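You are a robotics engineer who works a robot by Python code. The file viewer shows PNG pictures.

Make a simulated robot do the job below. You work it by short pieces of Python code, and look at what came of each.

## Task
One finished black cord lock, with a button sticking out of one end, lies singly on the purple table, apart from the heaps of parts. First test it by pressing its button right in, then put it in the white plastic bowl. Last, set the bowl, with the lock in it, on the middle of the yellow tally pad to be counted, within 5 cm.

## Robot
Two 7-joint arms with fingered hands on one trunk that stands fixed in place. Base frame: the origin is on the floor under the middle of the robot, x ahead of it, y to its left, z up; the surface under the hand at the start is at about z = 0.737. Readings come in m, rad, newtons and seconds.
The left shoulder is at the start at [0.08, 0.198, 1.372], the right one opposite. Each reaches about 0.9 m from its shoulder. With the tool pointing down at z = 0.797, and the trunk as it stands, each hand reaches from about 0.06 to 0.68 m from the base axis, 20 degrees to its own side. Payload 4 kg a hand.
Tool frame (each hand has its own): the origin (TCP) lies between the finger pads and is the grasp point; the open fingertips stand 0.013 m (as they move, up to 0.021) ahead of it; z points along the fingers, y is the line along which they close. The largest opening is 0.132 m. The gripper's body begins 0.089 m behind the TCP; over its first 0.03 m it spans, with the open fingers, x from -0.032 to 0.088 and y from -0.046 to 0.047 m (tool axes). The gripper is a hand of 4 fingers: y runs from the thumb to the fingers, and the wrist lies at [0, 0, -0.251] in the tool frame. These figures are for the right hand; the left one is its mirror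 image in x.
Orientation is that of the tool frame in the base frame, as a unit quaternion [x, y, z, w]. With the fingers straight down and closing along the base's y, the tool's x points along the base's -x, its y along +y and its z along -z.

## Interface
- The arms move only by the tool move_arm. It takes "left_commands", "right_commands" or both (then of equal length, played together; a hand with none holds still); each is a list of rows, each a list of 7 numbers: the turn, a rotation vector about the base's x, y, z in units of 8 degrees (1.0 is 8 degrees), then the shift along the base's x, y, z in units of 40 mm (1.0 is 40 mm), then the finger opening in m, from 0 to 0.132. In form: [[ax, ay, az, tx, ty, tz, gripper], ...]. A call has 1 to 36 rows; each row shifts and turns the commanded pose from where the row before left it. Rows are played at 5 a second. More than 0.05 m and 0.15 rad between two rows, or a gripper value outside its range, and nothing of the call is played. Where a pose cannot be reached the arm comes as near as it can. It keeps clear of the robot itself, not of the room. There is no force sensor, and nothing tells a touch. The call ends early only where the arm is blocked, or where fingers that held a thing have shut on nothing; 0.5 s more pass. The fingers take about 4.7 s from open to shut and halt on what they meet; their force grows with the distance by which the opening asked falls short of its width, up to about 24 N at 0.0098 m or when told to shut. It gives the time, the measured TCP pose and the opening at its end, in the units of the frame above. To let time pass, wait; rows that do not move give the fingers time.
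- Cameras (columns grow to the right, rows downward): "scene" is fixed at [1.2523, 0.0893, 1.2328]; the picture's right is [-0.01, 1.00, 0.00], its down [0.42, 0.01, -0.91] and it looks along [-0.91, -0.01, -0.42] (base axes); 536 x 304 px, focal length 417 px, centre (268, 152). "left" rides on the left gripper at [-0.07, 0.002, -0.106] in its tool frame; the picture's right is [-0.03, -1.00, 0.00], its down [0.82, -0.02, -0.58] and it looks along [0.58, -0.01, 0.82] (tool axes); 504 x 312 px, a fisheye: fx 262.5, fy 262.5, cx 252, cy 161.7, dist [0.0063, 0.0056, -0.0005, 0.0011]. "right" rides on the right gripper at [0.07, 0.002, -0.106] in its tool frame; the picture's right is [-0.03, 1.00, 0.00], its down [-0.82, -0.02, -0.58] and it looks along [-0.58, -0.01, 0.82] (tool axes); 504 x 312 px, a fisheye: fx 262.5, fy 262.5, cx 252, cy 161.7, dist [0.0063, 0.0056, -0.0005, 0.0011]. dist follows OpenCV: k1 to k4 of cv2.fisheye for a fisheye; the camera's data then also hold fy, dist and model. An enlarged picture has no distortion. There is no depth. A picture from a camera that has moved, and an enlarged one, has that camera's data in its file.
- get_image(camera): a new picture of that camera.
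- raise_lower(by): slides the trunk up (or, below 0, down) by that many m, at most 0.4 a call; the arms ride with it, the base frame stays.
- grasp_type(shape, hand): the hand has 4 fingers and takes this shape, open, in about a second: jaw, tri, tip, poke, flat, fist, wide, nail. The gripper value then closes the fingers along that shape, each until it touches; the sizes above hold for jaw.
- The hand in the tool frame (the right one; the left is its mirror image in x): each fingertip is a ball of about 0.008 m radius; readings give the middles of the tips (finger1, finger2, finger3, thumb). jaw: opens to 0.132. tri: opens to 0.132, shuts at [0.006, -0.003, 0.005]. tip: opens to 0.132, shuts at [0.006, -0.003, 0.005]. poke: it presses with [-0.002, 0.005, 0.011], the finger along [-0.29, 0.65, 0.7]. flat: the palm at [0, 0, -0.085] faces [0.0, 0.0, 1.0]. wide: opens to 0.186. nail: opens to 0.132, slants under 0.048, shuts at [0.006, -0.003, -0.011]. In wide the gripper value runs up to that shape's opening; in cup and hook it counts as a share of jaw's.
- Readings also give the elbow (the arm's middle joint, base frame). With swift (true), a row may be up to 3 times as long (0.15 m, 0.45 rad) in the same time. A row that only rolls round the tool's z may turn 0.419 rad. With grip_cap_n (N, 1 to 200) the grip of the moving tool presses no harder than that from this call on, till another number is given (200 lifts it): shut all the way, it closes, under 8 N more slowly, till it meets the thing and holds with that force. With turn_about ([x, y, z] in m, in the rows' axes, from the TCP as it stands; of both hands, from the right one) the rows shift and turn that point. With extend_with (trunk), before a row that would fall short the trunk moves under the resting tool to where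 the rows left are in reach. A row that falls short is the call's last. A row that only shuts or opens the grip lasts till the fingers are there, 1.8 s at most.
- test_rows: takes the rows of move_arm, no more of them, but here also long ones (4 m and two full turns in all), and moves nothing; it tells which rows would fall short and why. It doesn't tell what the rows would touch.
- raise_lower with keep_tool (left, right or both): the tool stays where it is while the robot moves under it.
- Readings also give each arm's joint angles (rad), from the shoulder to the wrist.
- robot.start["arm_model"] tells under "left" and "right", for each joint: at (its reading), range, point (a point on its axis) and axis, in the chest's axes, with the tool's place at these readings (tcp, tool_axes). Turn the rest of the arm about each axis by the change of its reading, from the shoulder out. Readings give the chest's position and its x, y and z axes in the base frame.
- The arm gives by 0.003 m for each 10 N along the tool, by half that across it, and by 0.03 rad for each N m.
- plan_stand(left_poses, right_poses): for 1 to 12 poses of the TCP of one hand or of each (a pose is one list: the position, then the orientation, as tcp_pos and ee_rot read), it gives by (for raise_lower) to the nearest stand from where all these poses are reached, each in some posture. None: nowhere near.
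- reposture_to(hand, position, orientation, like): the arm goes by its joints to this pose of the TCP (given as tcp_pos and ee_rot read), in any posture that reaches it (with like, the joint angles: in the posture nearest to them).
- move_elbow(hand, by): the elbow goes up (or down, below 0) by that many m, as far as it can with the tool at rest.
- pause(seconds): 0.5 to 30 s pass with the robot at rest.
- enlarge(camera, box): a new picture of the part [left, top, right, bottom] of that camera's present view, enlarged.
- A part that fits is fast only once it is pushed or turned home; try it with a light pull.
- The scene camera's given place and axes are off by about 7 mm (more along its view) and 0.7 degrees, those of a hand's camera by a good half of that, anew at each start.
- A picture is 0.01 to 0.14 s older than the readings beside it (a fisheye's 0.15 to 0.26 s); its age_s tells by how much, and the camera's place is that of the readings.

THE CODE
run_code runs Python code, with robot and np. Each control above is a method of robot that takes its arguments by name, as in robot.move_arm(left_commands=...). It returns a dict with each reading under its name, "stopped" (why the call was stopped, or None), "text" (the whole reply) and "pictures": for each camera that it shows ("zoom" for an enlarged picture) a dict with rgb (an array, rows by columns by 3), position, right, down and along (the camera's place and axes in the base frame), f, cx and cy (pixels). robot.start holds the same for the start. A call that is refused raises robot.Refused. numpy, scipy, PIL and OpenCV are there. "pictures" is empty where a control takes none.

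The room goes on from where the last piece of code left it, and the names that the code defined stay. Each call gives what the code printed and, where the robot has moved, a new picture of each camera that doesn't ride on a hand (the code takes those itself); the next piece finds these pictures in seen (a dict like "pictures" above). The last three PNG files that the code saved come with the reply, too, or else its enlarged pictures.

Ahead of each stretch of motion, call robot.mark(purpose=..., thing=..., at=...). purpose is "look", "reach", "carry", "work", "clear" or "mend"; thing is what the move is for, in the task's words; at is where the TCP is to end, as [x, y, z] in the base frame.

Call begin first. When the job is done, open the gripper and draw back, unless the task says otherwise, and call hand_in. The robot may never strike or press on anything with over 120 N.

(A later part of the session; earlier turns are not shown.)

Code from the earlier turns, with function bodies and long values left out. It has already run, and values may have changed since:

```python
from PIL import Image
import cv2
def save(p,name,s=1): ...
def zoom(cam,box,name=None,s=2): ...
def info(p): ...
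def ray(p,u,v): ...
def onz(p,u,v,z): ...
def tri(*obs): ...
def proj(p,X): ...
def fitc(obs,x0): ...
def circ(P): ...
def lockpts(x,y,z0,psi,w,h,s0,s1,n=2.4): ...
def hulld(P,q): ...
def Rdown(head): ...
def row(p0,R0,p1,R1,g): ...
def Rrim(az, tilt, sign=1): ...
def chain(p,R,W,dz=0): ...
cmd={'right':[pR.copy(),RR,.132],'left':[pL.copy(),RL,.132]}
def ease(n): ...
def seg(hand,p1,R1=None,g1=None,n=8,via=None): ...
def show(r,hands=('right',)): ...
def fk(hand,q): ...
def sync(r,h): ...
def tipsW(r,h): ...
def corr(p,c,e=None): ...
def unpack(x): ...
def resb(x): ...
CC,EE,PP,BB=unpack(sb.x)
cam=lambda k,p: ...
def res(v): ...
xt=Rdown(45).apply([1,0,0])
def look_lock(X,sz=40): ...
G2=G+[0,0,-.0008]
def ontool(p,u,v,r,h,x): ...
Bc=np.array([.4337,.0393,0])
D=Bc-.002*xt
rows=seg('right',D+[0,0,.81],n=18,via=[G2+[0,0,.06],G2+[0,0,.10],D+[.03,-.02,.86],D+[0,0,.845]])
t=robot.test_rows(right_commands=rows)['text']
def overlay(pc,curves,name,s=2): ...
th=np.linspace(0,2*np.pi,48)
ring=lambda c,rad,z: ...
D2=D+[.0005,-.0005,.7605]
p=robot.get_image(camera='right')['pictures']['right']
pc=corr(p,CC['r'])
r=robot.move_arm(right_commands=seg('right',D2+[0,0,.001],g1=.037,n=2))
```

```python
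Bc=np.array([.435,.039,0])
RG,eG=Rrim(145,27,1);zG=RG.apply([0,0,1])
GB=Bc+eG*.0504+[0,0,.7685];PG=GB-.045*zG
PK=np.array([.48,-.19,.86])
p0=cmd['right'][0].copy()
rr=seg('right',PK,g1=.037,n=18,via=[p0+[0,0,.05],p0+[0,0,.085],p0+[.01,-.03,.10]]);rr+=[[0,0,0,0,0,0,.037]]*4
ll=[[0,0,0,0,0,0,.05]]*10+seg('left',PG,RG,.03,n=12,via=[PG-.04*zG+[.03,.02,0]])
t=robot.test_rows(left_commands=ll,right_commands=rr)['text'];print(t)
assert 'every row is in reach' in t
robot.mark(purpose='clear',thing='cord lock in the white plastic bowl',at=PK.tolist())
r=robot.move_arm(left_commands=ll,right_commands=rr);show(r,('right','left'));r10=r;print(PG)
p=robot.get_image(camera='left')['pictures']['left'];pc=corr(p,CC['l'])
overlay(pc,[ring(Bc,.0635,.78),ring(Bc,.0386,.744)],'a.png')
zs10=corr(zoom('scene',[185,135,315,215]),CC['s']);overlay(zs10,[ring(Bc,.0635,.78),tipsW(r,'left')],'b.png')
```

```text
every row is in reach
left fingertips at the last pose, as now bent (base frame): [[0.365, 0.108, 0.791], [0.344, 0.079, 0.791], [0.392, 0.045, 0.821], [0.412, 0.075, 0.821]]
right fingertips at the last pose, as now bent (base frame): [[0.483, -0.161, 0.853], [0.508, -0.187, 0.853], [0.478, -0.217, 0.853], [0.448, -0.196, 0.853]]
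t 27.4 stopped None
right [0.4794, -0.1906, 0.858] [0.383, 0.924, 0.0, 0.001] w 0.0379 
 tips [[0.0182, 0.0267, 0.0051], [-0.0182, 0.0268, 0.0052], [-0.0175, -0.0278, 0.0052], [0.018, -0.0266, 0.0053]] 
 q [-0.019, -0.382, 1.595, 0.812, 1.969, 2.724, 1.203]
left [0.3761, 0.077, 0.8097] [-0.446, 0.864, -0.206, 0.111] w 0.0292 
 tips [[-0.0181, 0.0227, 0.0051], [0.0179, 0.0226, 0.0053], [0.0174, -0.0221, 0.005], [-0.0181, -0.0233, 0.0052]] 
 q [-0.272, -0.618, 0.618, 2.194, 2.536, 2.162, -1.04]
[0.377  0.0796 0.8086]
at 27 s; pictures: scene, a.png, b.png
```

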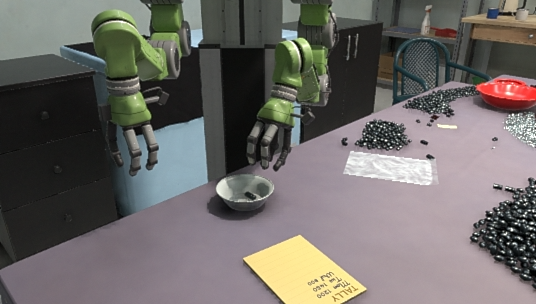

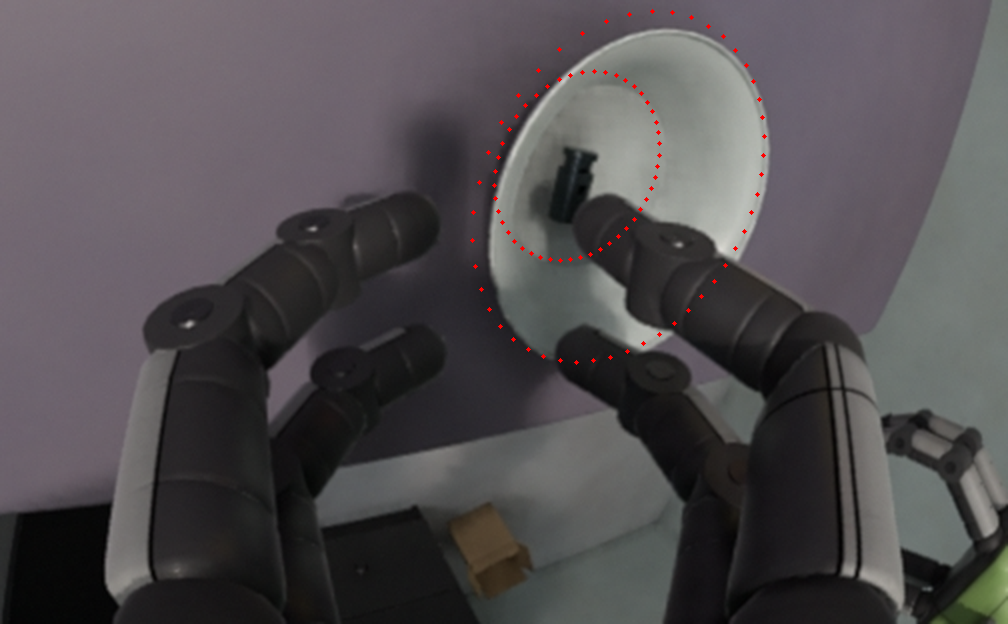

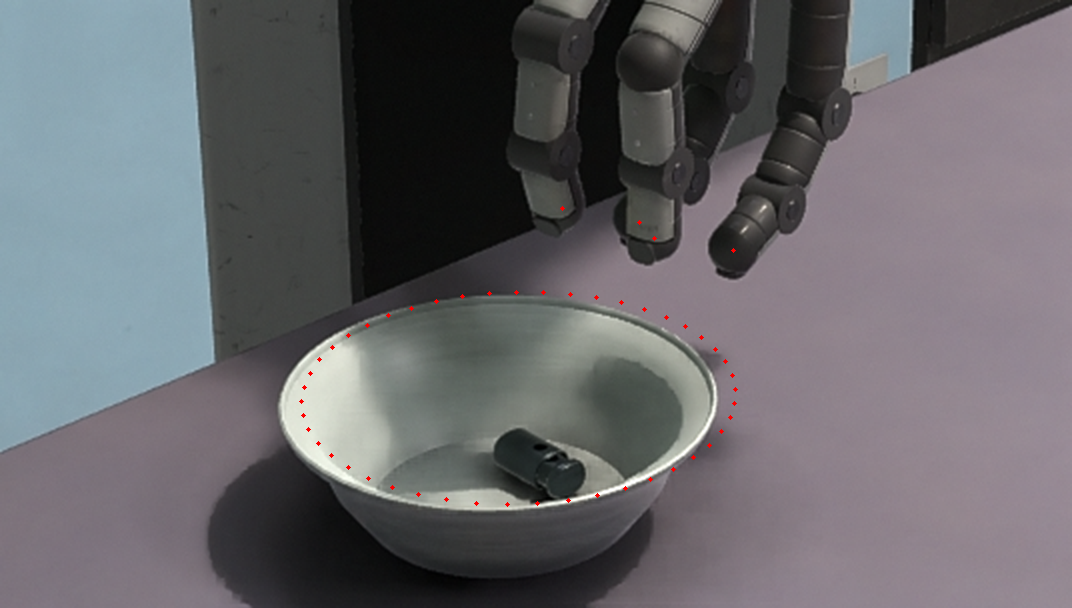

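```python
rs=np.array([(278,408),(300,360),(370,318),(500,295),(620,313),(690,355),(718,402),(690,455),(600,499),(480,511),(380,495),(310,461)])/2
rl=np.array([(489,240),(500,165),(545,90),(600,47),(665,29),(725,50),(760,105),(769,155),(755,228),(495,300),(530,357)])/2
c1=circ([onz(zs10,u,v,.7795) for u,v in rs]);c2=circ([onz(pc,u,v,.7795) for u,v in rl]);print(c1,c2)
Bc=np.r_[(c1[0]+c2[0])/2,0];assert np.linalg.norm(c1[0]-c2[0])<.004
off=PG-np.array(r10['left_tcp_pos']);print(Bc,off)
GB=Bc+eG*.0502+[0,0,.7685]
robot.mark(purpose='reach',thing='white plastic bowl',at=GB.tolist())
r=robot.move_arm(left_commands=seg('left',GB+.7*off,g1=.024,n=7,via=[GB+.7*off-.03*zG]));show(r,('left',));print(GB);print(tipsW(r,'left'))
p=robot.get_image(camera='left')['pictures']['left'];pc=corr(p,CC['l'])
overlay(pc,[ring(Bc,.0635,.7795),ring(Bc,.0386,.744)],'a.png')
zs=corr(zoom('scene',[185,135,315,215]),CC['s']);overlay(zs,[ring(Bc,.0635,.7795),tipsW(r,'left')],'b.png')
```

```text
(array([0.4373, 0.033 ]), np.float64(0.06399702243642506)) (array([0.4356, 0.0313]), np.float64(0.0643421736047358))
[0.4365 0.0322 0.    ] [ 0.0009  0.0026 -0.0011]
t 29.2 stopped None
left [0.3956, 0.0611, 0.7691] [-0.446, 0.864, -0.206, 0.111] w 0.0239 
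 tips [[-0.0183, 0.0186, 0.0054], [0.0176, 0.0204, 0.0041], [0.0179, -0.0201, 0.005], [-0.0186, -0.02, 0.0049]] 
 q [-0.316, -0.532, 0.51, 2.103, 2.618, 1.983, -0.918]
[0.3953 0.061  0.7685]
[[0.3947 0.0843 0.756 ]
 [0.3722 0.0562 0.756 ]
 [0.4017 0.0348 0.7736]
 [0.4227 0.0647 0.774 ]]
at 29 s; pictures: scene, a.png, b.png
```

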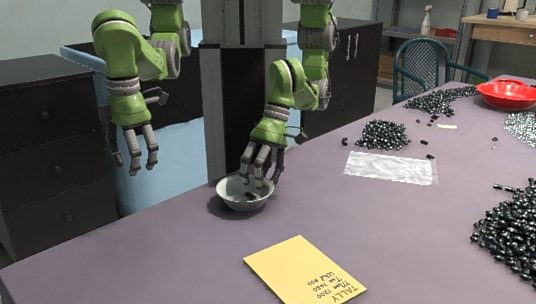

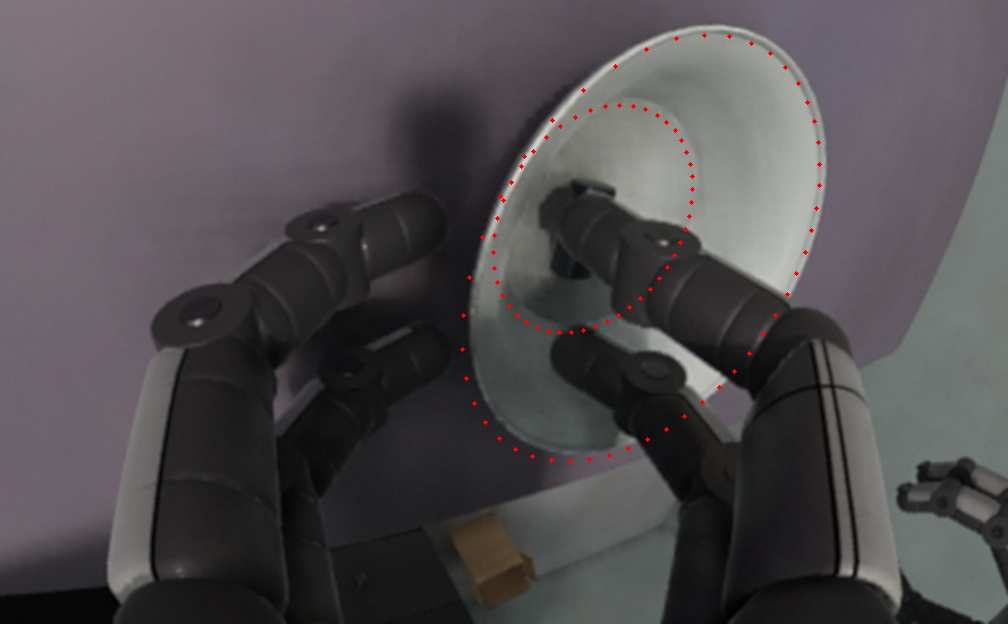

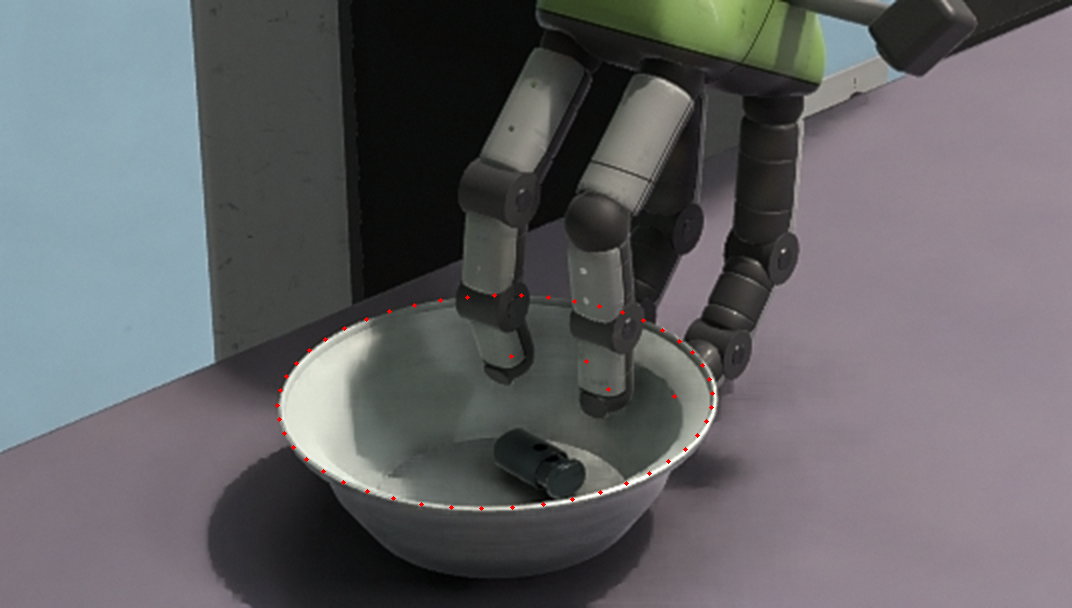

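```python
r=robot.move_arm(left_commands=seg('left',cmd['left'][0],g1=0.,n=1),grip_cap_n=14);show(r,('left',));print(tipsW(r,'left'));r11=r
p=robot.get_image(camera='left')['pictures']['left'];pc=corr(p,CC['l'])
overlay(pc,[ring(Bc,.0635,.7795),ring(Bc,.0386,.744)],'a.png')
zs=corr(zoom('scene',[185,135,315,215]),CC['s']);overlay(zs,[ring(Bc,.0635,.7795),tipsW(r,'left')],'b.png')
```

```text
t 30.5 stopped None
left [0.3952, 0.0613, 0.7691] [-0.446, 0.864, -0.206, 0.111] w 0.0001 
 tips [[-0.018, 0.0102, 0.0055], [0.018, 0.009, 0.0055], [0.0183, -0.0101, 0.0051], [-0.0183, -0.0061, 0.0063]] 
 q [-0.314, -0.534, 0.51, 2.103, 2.618, 1.983, -0.918]
[[0.4003 0.0799 0.7597]
 [0.3803 0.0499 0.76  ]
 [0.3939 0.0398 0.769 ]
 [0.4126 0.0715 0.7664]]
at 31 s; pictures: scene, a.png, b.png
```

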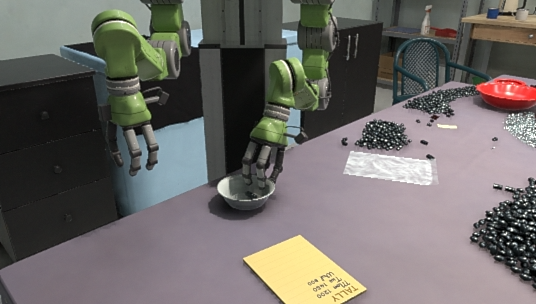

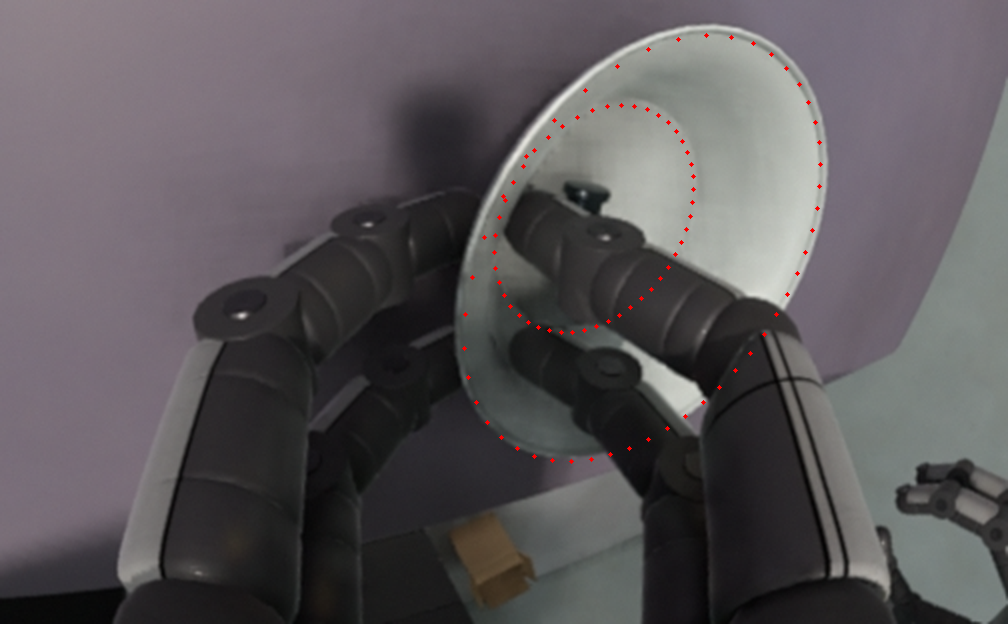

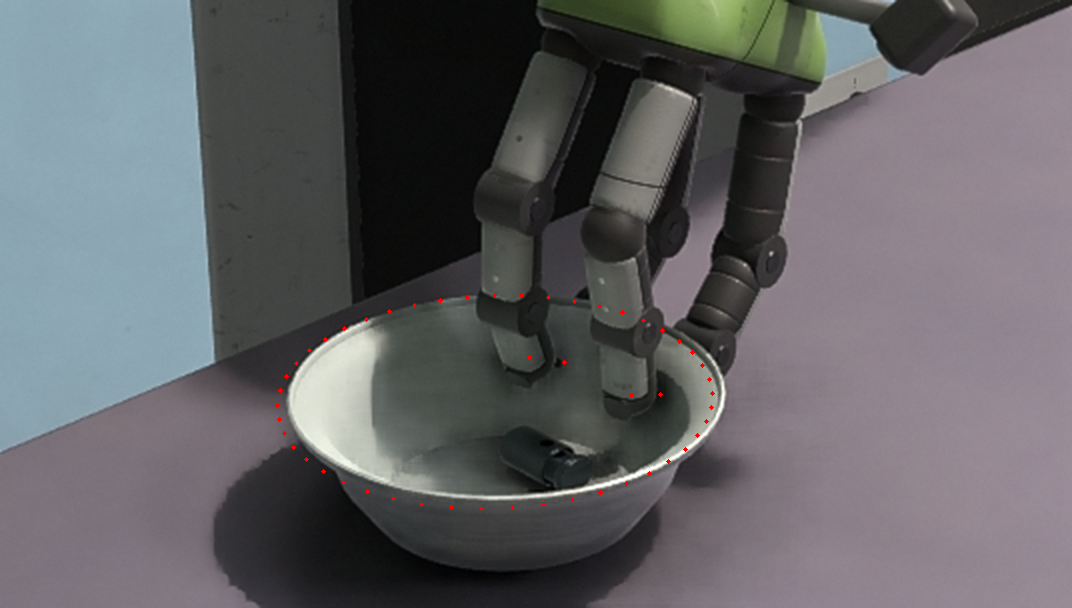

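```python
PC=np.r_[PP[1:].mean(0)[:2],0]
RP,eP=Rrim(165,27,1)
p0=cmd['left'][0].copy()
PL=PC+eP*.049+[0,0,p0[2]+.006]
robot.mark(purpose='carry',thing='white plastic bowl to the yellow tally pad',at=PL.tolist())
rows=seg('left',PL+[0,0,.018],RP,n=22,via=[p0+[0,0,.04],p0+[.02,.005,.06],PL+[-.02,-.005,.06]])
t=robot.test_rows(left_commands=rows+[[0,0,0,0,0,-.5,0]])['text'];print(t)
assert 'every row is in reach' in t
r=robot.move_arm(left_commands=rows);show(r,('left',));r12=r;print(PL)
p=robot.get_image(camera='left')['pictures']['left'];pc=corr(p,CC['l'])
overlay(pc,[ring(PC,.064,.7795+.024)],'a.png')
zs=corr(zoom('scene',[235,205,385,304]),CC['s']);overlay(zs,[ring(PC,.064,.7795+.024),PP[1:]],'b.png')
pr=corr(robot.get_image(camera='right')['pictures']['right'],CC['r']);save(pr,'c.png',2)
```

```text
every row is in reach
left fingertips at the last pose, as now bent (base frame): [[0.631, 0.175, 0.763], [0.622, 0.14, 0.765], [0.638, 0.136, 0.773], [0.645, 0.171, 0.771]]
t 35.4 stopped None
left [0.6315, 0.1547, 0.7933] [-0.589, 0.773, -0.186, 0.145] w 0.0001 
 tips [[-0.0177, 0.0093, 0.0053], [0.0176, 0.0077, 0.0047], [0.0187, -0.0076, 0.0036], [-0.0183, -0.0053, 0.005]] 
 q [-0.03, 0.124, 0.52, 1.398, 2.627, 1.918, -0.833]
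[0.6328 0.1573 0.7737]
at 35 s; pictures: scene, a.png, b.png, c.png
```

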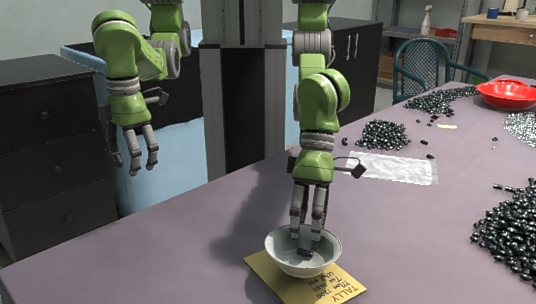

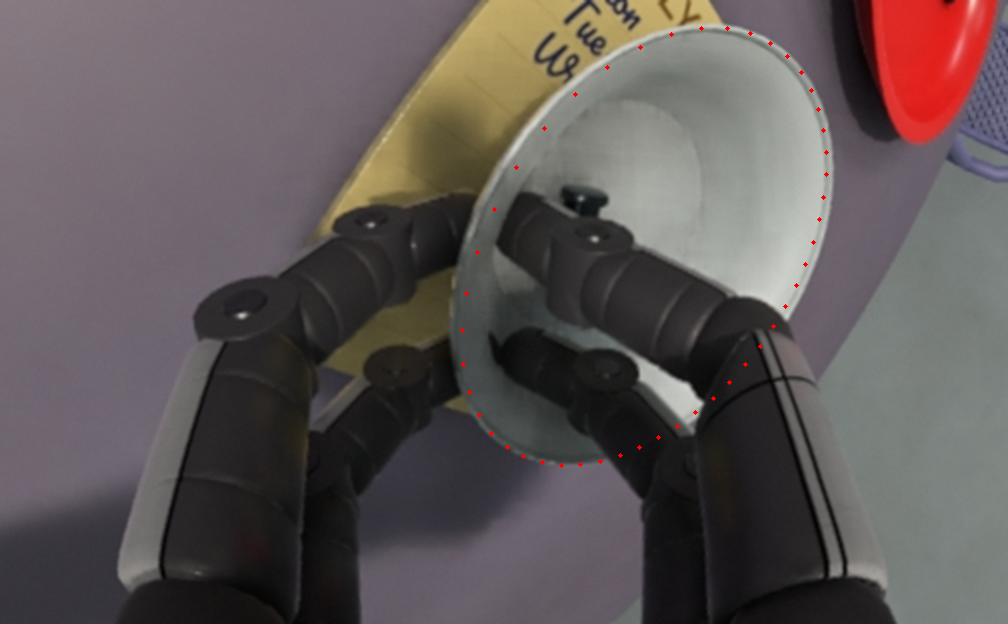

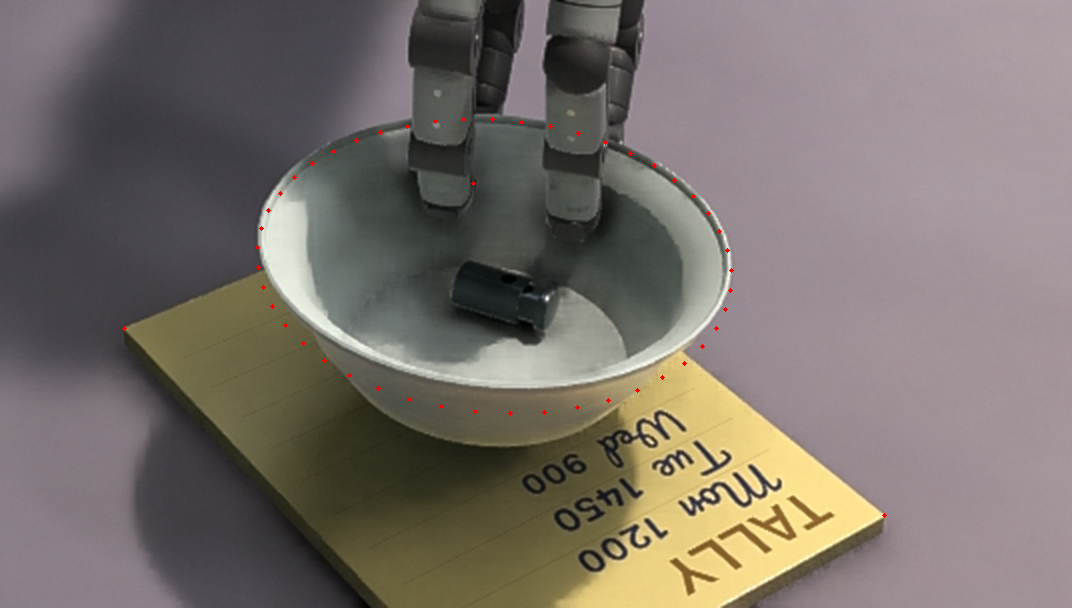

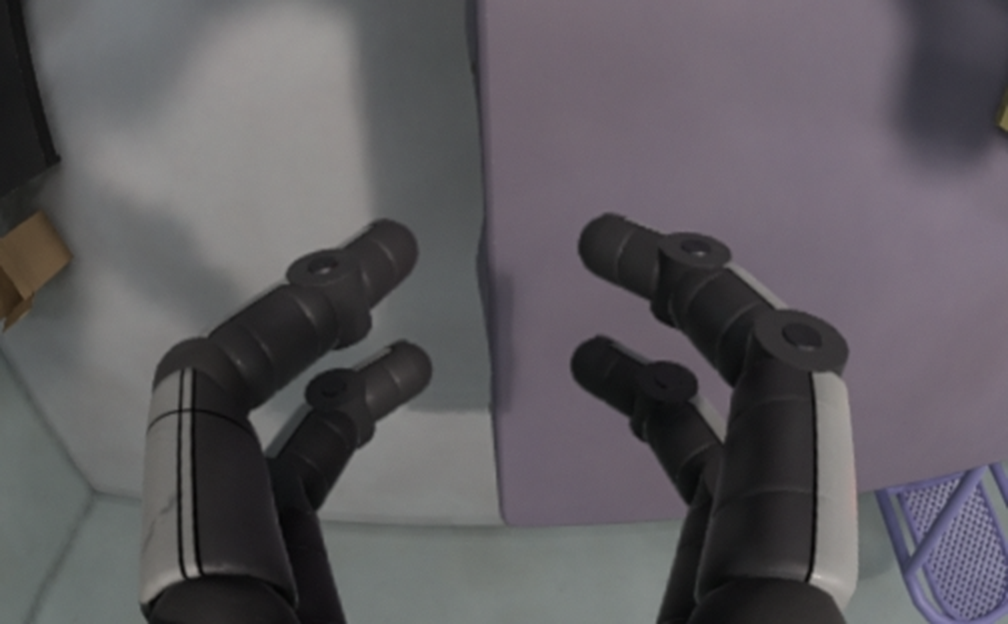

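```python
RP2,_=Rrim(165,24.5,1)
PL2=PL+[.001,0,-.0008]
r=robot.move_arm(left_commands=seg('left',PL2,RP2,n=5));show(r,('left',))
assert r['stopped'] is None
zs=corr(zoom('scene',[235,205,385,304]),CC['s']);overlay(zs,[ring(PC,.064,.7855),PP[1:]],'c.png')
robot.mark(purpose='clear',thing='white plastic bowl on the tally pad',at=PL2.tolist())
r=robot.move_arm(left_commands=seg('left',PL2,g1=.028,n=1));show(r,('left',));print(tipsW(r,'left'))
p=robot.get_image(camera='left')['pictures']['left'];pc=corr(p,CC['l'])
overlay(pc,[ring(PC,.064,.7855)],'a.png')
zs=corr(zoom('scene',[235,205,385,304]),CC['s']);overlay(zs,[ring(PC,.064,.7855),PP[1:]],'b.png')
```

```text
t 36.9 stopped None
left [0.6326, 0.1568, 0.7747] [-0.592, 0.776, -0.171, 0.132] w 0.0001 
 tips [[-0.0177, 0.0093, 0.0053], [0.0176, 0.0077, 0.0047], [0.0178, -0.007, 0.0054], [-0.0184, -0.0035, 0.0047]] 
 q [-0.031, 0.154, 0.492, 1.346, 2.625, 1.906, -0.829]
t 38.3 stopped None
left [0.6329, 0.1555, 0.773] [-0.592, 0.777, -0.171, 0.131] w 0.0277 
 tips [[-0.0178, 0.0217, 0.005], [0.0178, 0.0213, 0.0049], [0.0184, -0.0219, 0.0046], [-0.018, -0.0224, 0.0058]] 
 q [-0.031, 0.154, 0.492, 1.346, 2.625, 1.904, -0.829]
[[0.6207 0.1773 0.7594]
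 [0.6115 0.1429 0.7596]
 [0.649  0.132  0.778 ]
 [0.6596 0.1668 0.7772]]
at 38 s; pictures: scene, c.png, a.png, b.png
```

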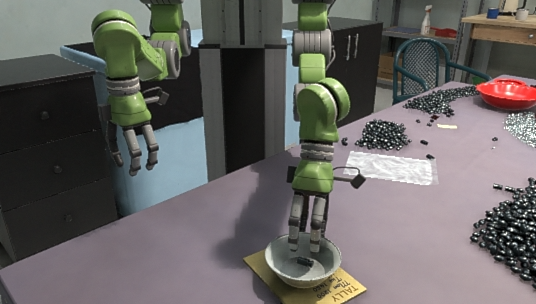

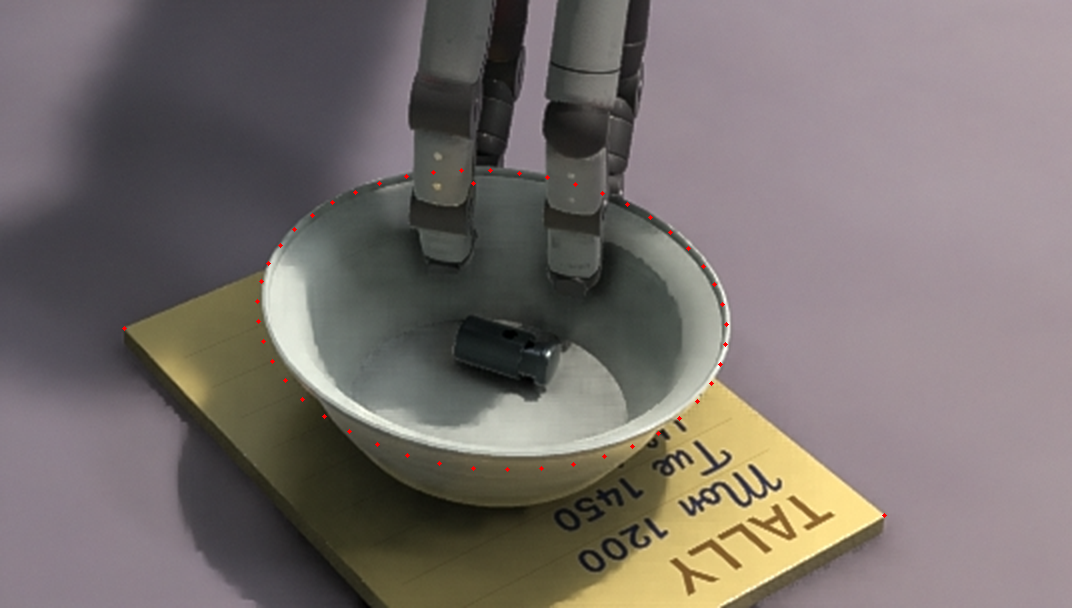

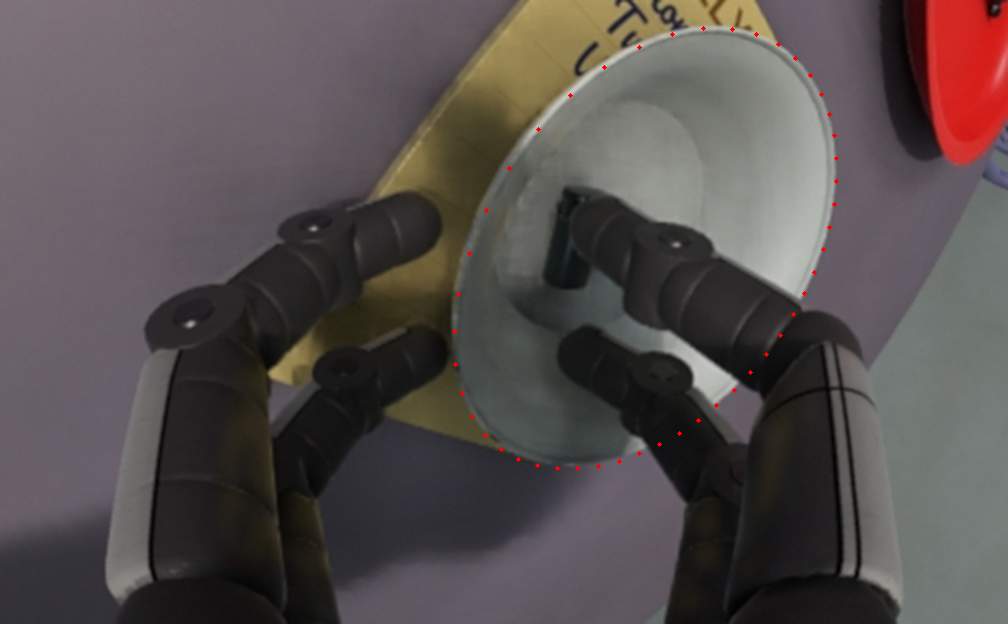

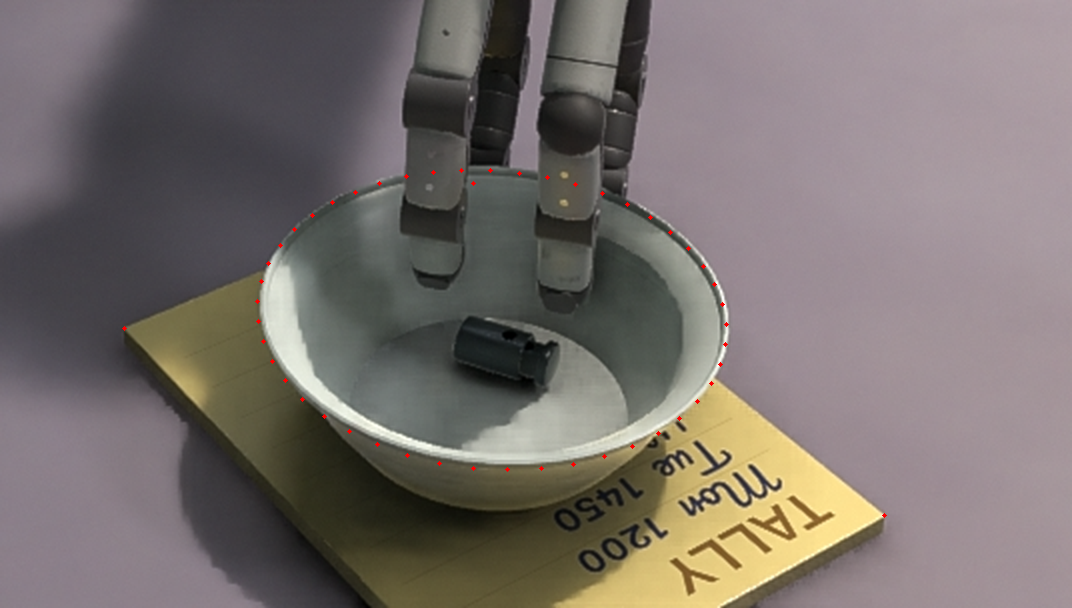

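```python
zP=RP2.apply([0,0,1])
END=PL2-.12*zP+eP*.035
robot.mark(purpose='clear',thing='white plastic bowl on the tally pad',at=END.tolist())
rows=seg('left',END,g1=.07,n=11,via=[PL2-.06*zP+eP*.004])
t=robot.test_rows(left_commands=rows)['text'];assert 'every row is in reach' in t
r=robot.move_arm(left_commands=rows);show(r,('left','right'))
zs=corr(zoom('scene',[235,205,385,304]),CC['s']);overlay(zs,[ring(PC,.064,.7855),PP[1:]],'b.png')
pc=corr(robot.get_image(camera='left')['pictures']['left'],CC['l']);overlay(pc,[ring(PC,.064,.7855),PP[1:]],'a.png')
```

```text
t 40.9 stopped None
left [0.551, 0.1774, 0.884] [-0.593, 0.776, -0.17, 0.129] w 0.0698 
 tips [[-0.018, 0.043, 0.0061], [0.018, 0.042, 0.0048], [0.0181, -0.0424, 0.0042], [-0.0178, -0.0435, 0.006]] 
 q [0.019, -0.124, 0.895, 1.564, 2.3, 2.477, -1.185]
right [0.4794, -0.1905, 0.8581] [0.383, 0.924, 0.0, 0.001] w 0.0379 
 tips [[0.0182, 0.0267, 0.0051], [-0.0182, 0.0268, 0.0052], [-0.0175, -0.0278, 0.0052], [0.018, -0.0266, 0.0053]] 
 q [-0.019, -0.387, 1.599, 0.813, 1.967, 2.726, 1.201]
at 41 s; pictures: scene, b.png, a.png
```

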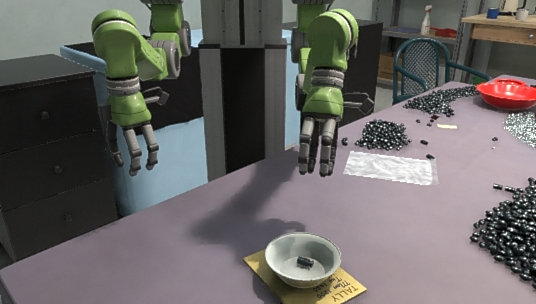

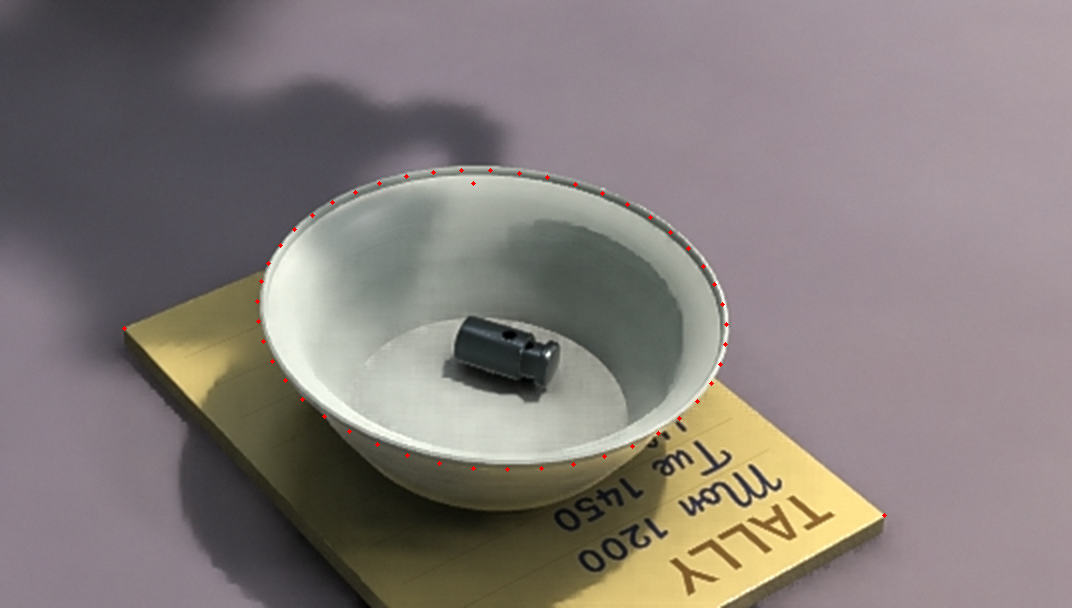

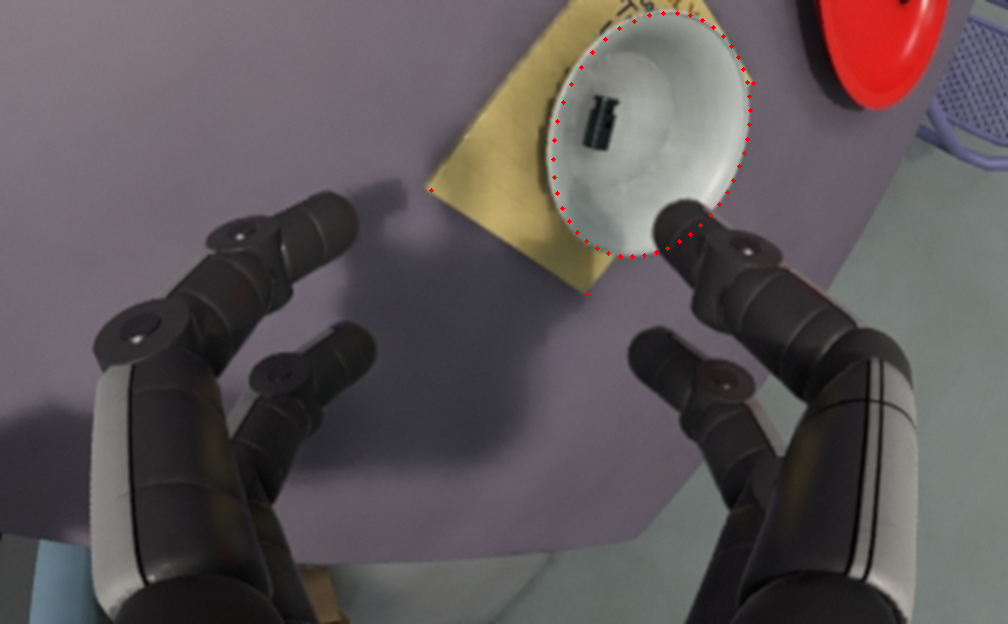

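Request:
hand_in()

```text
Handed in.
```

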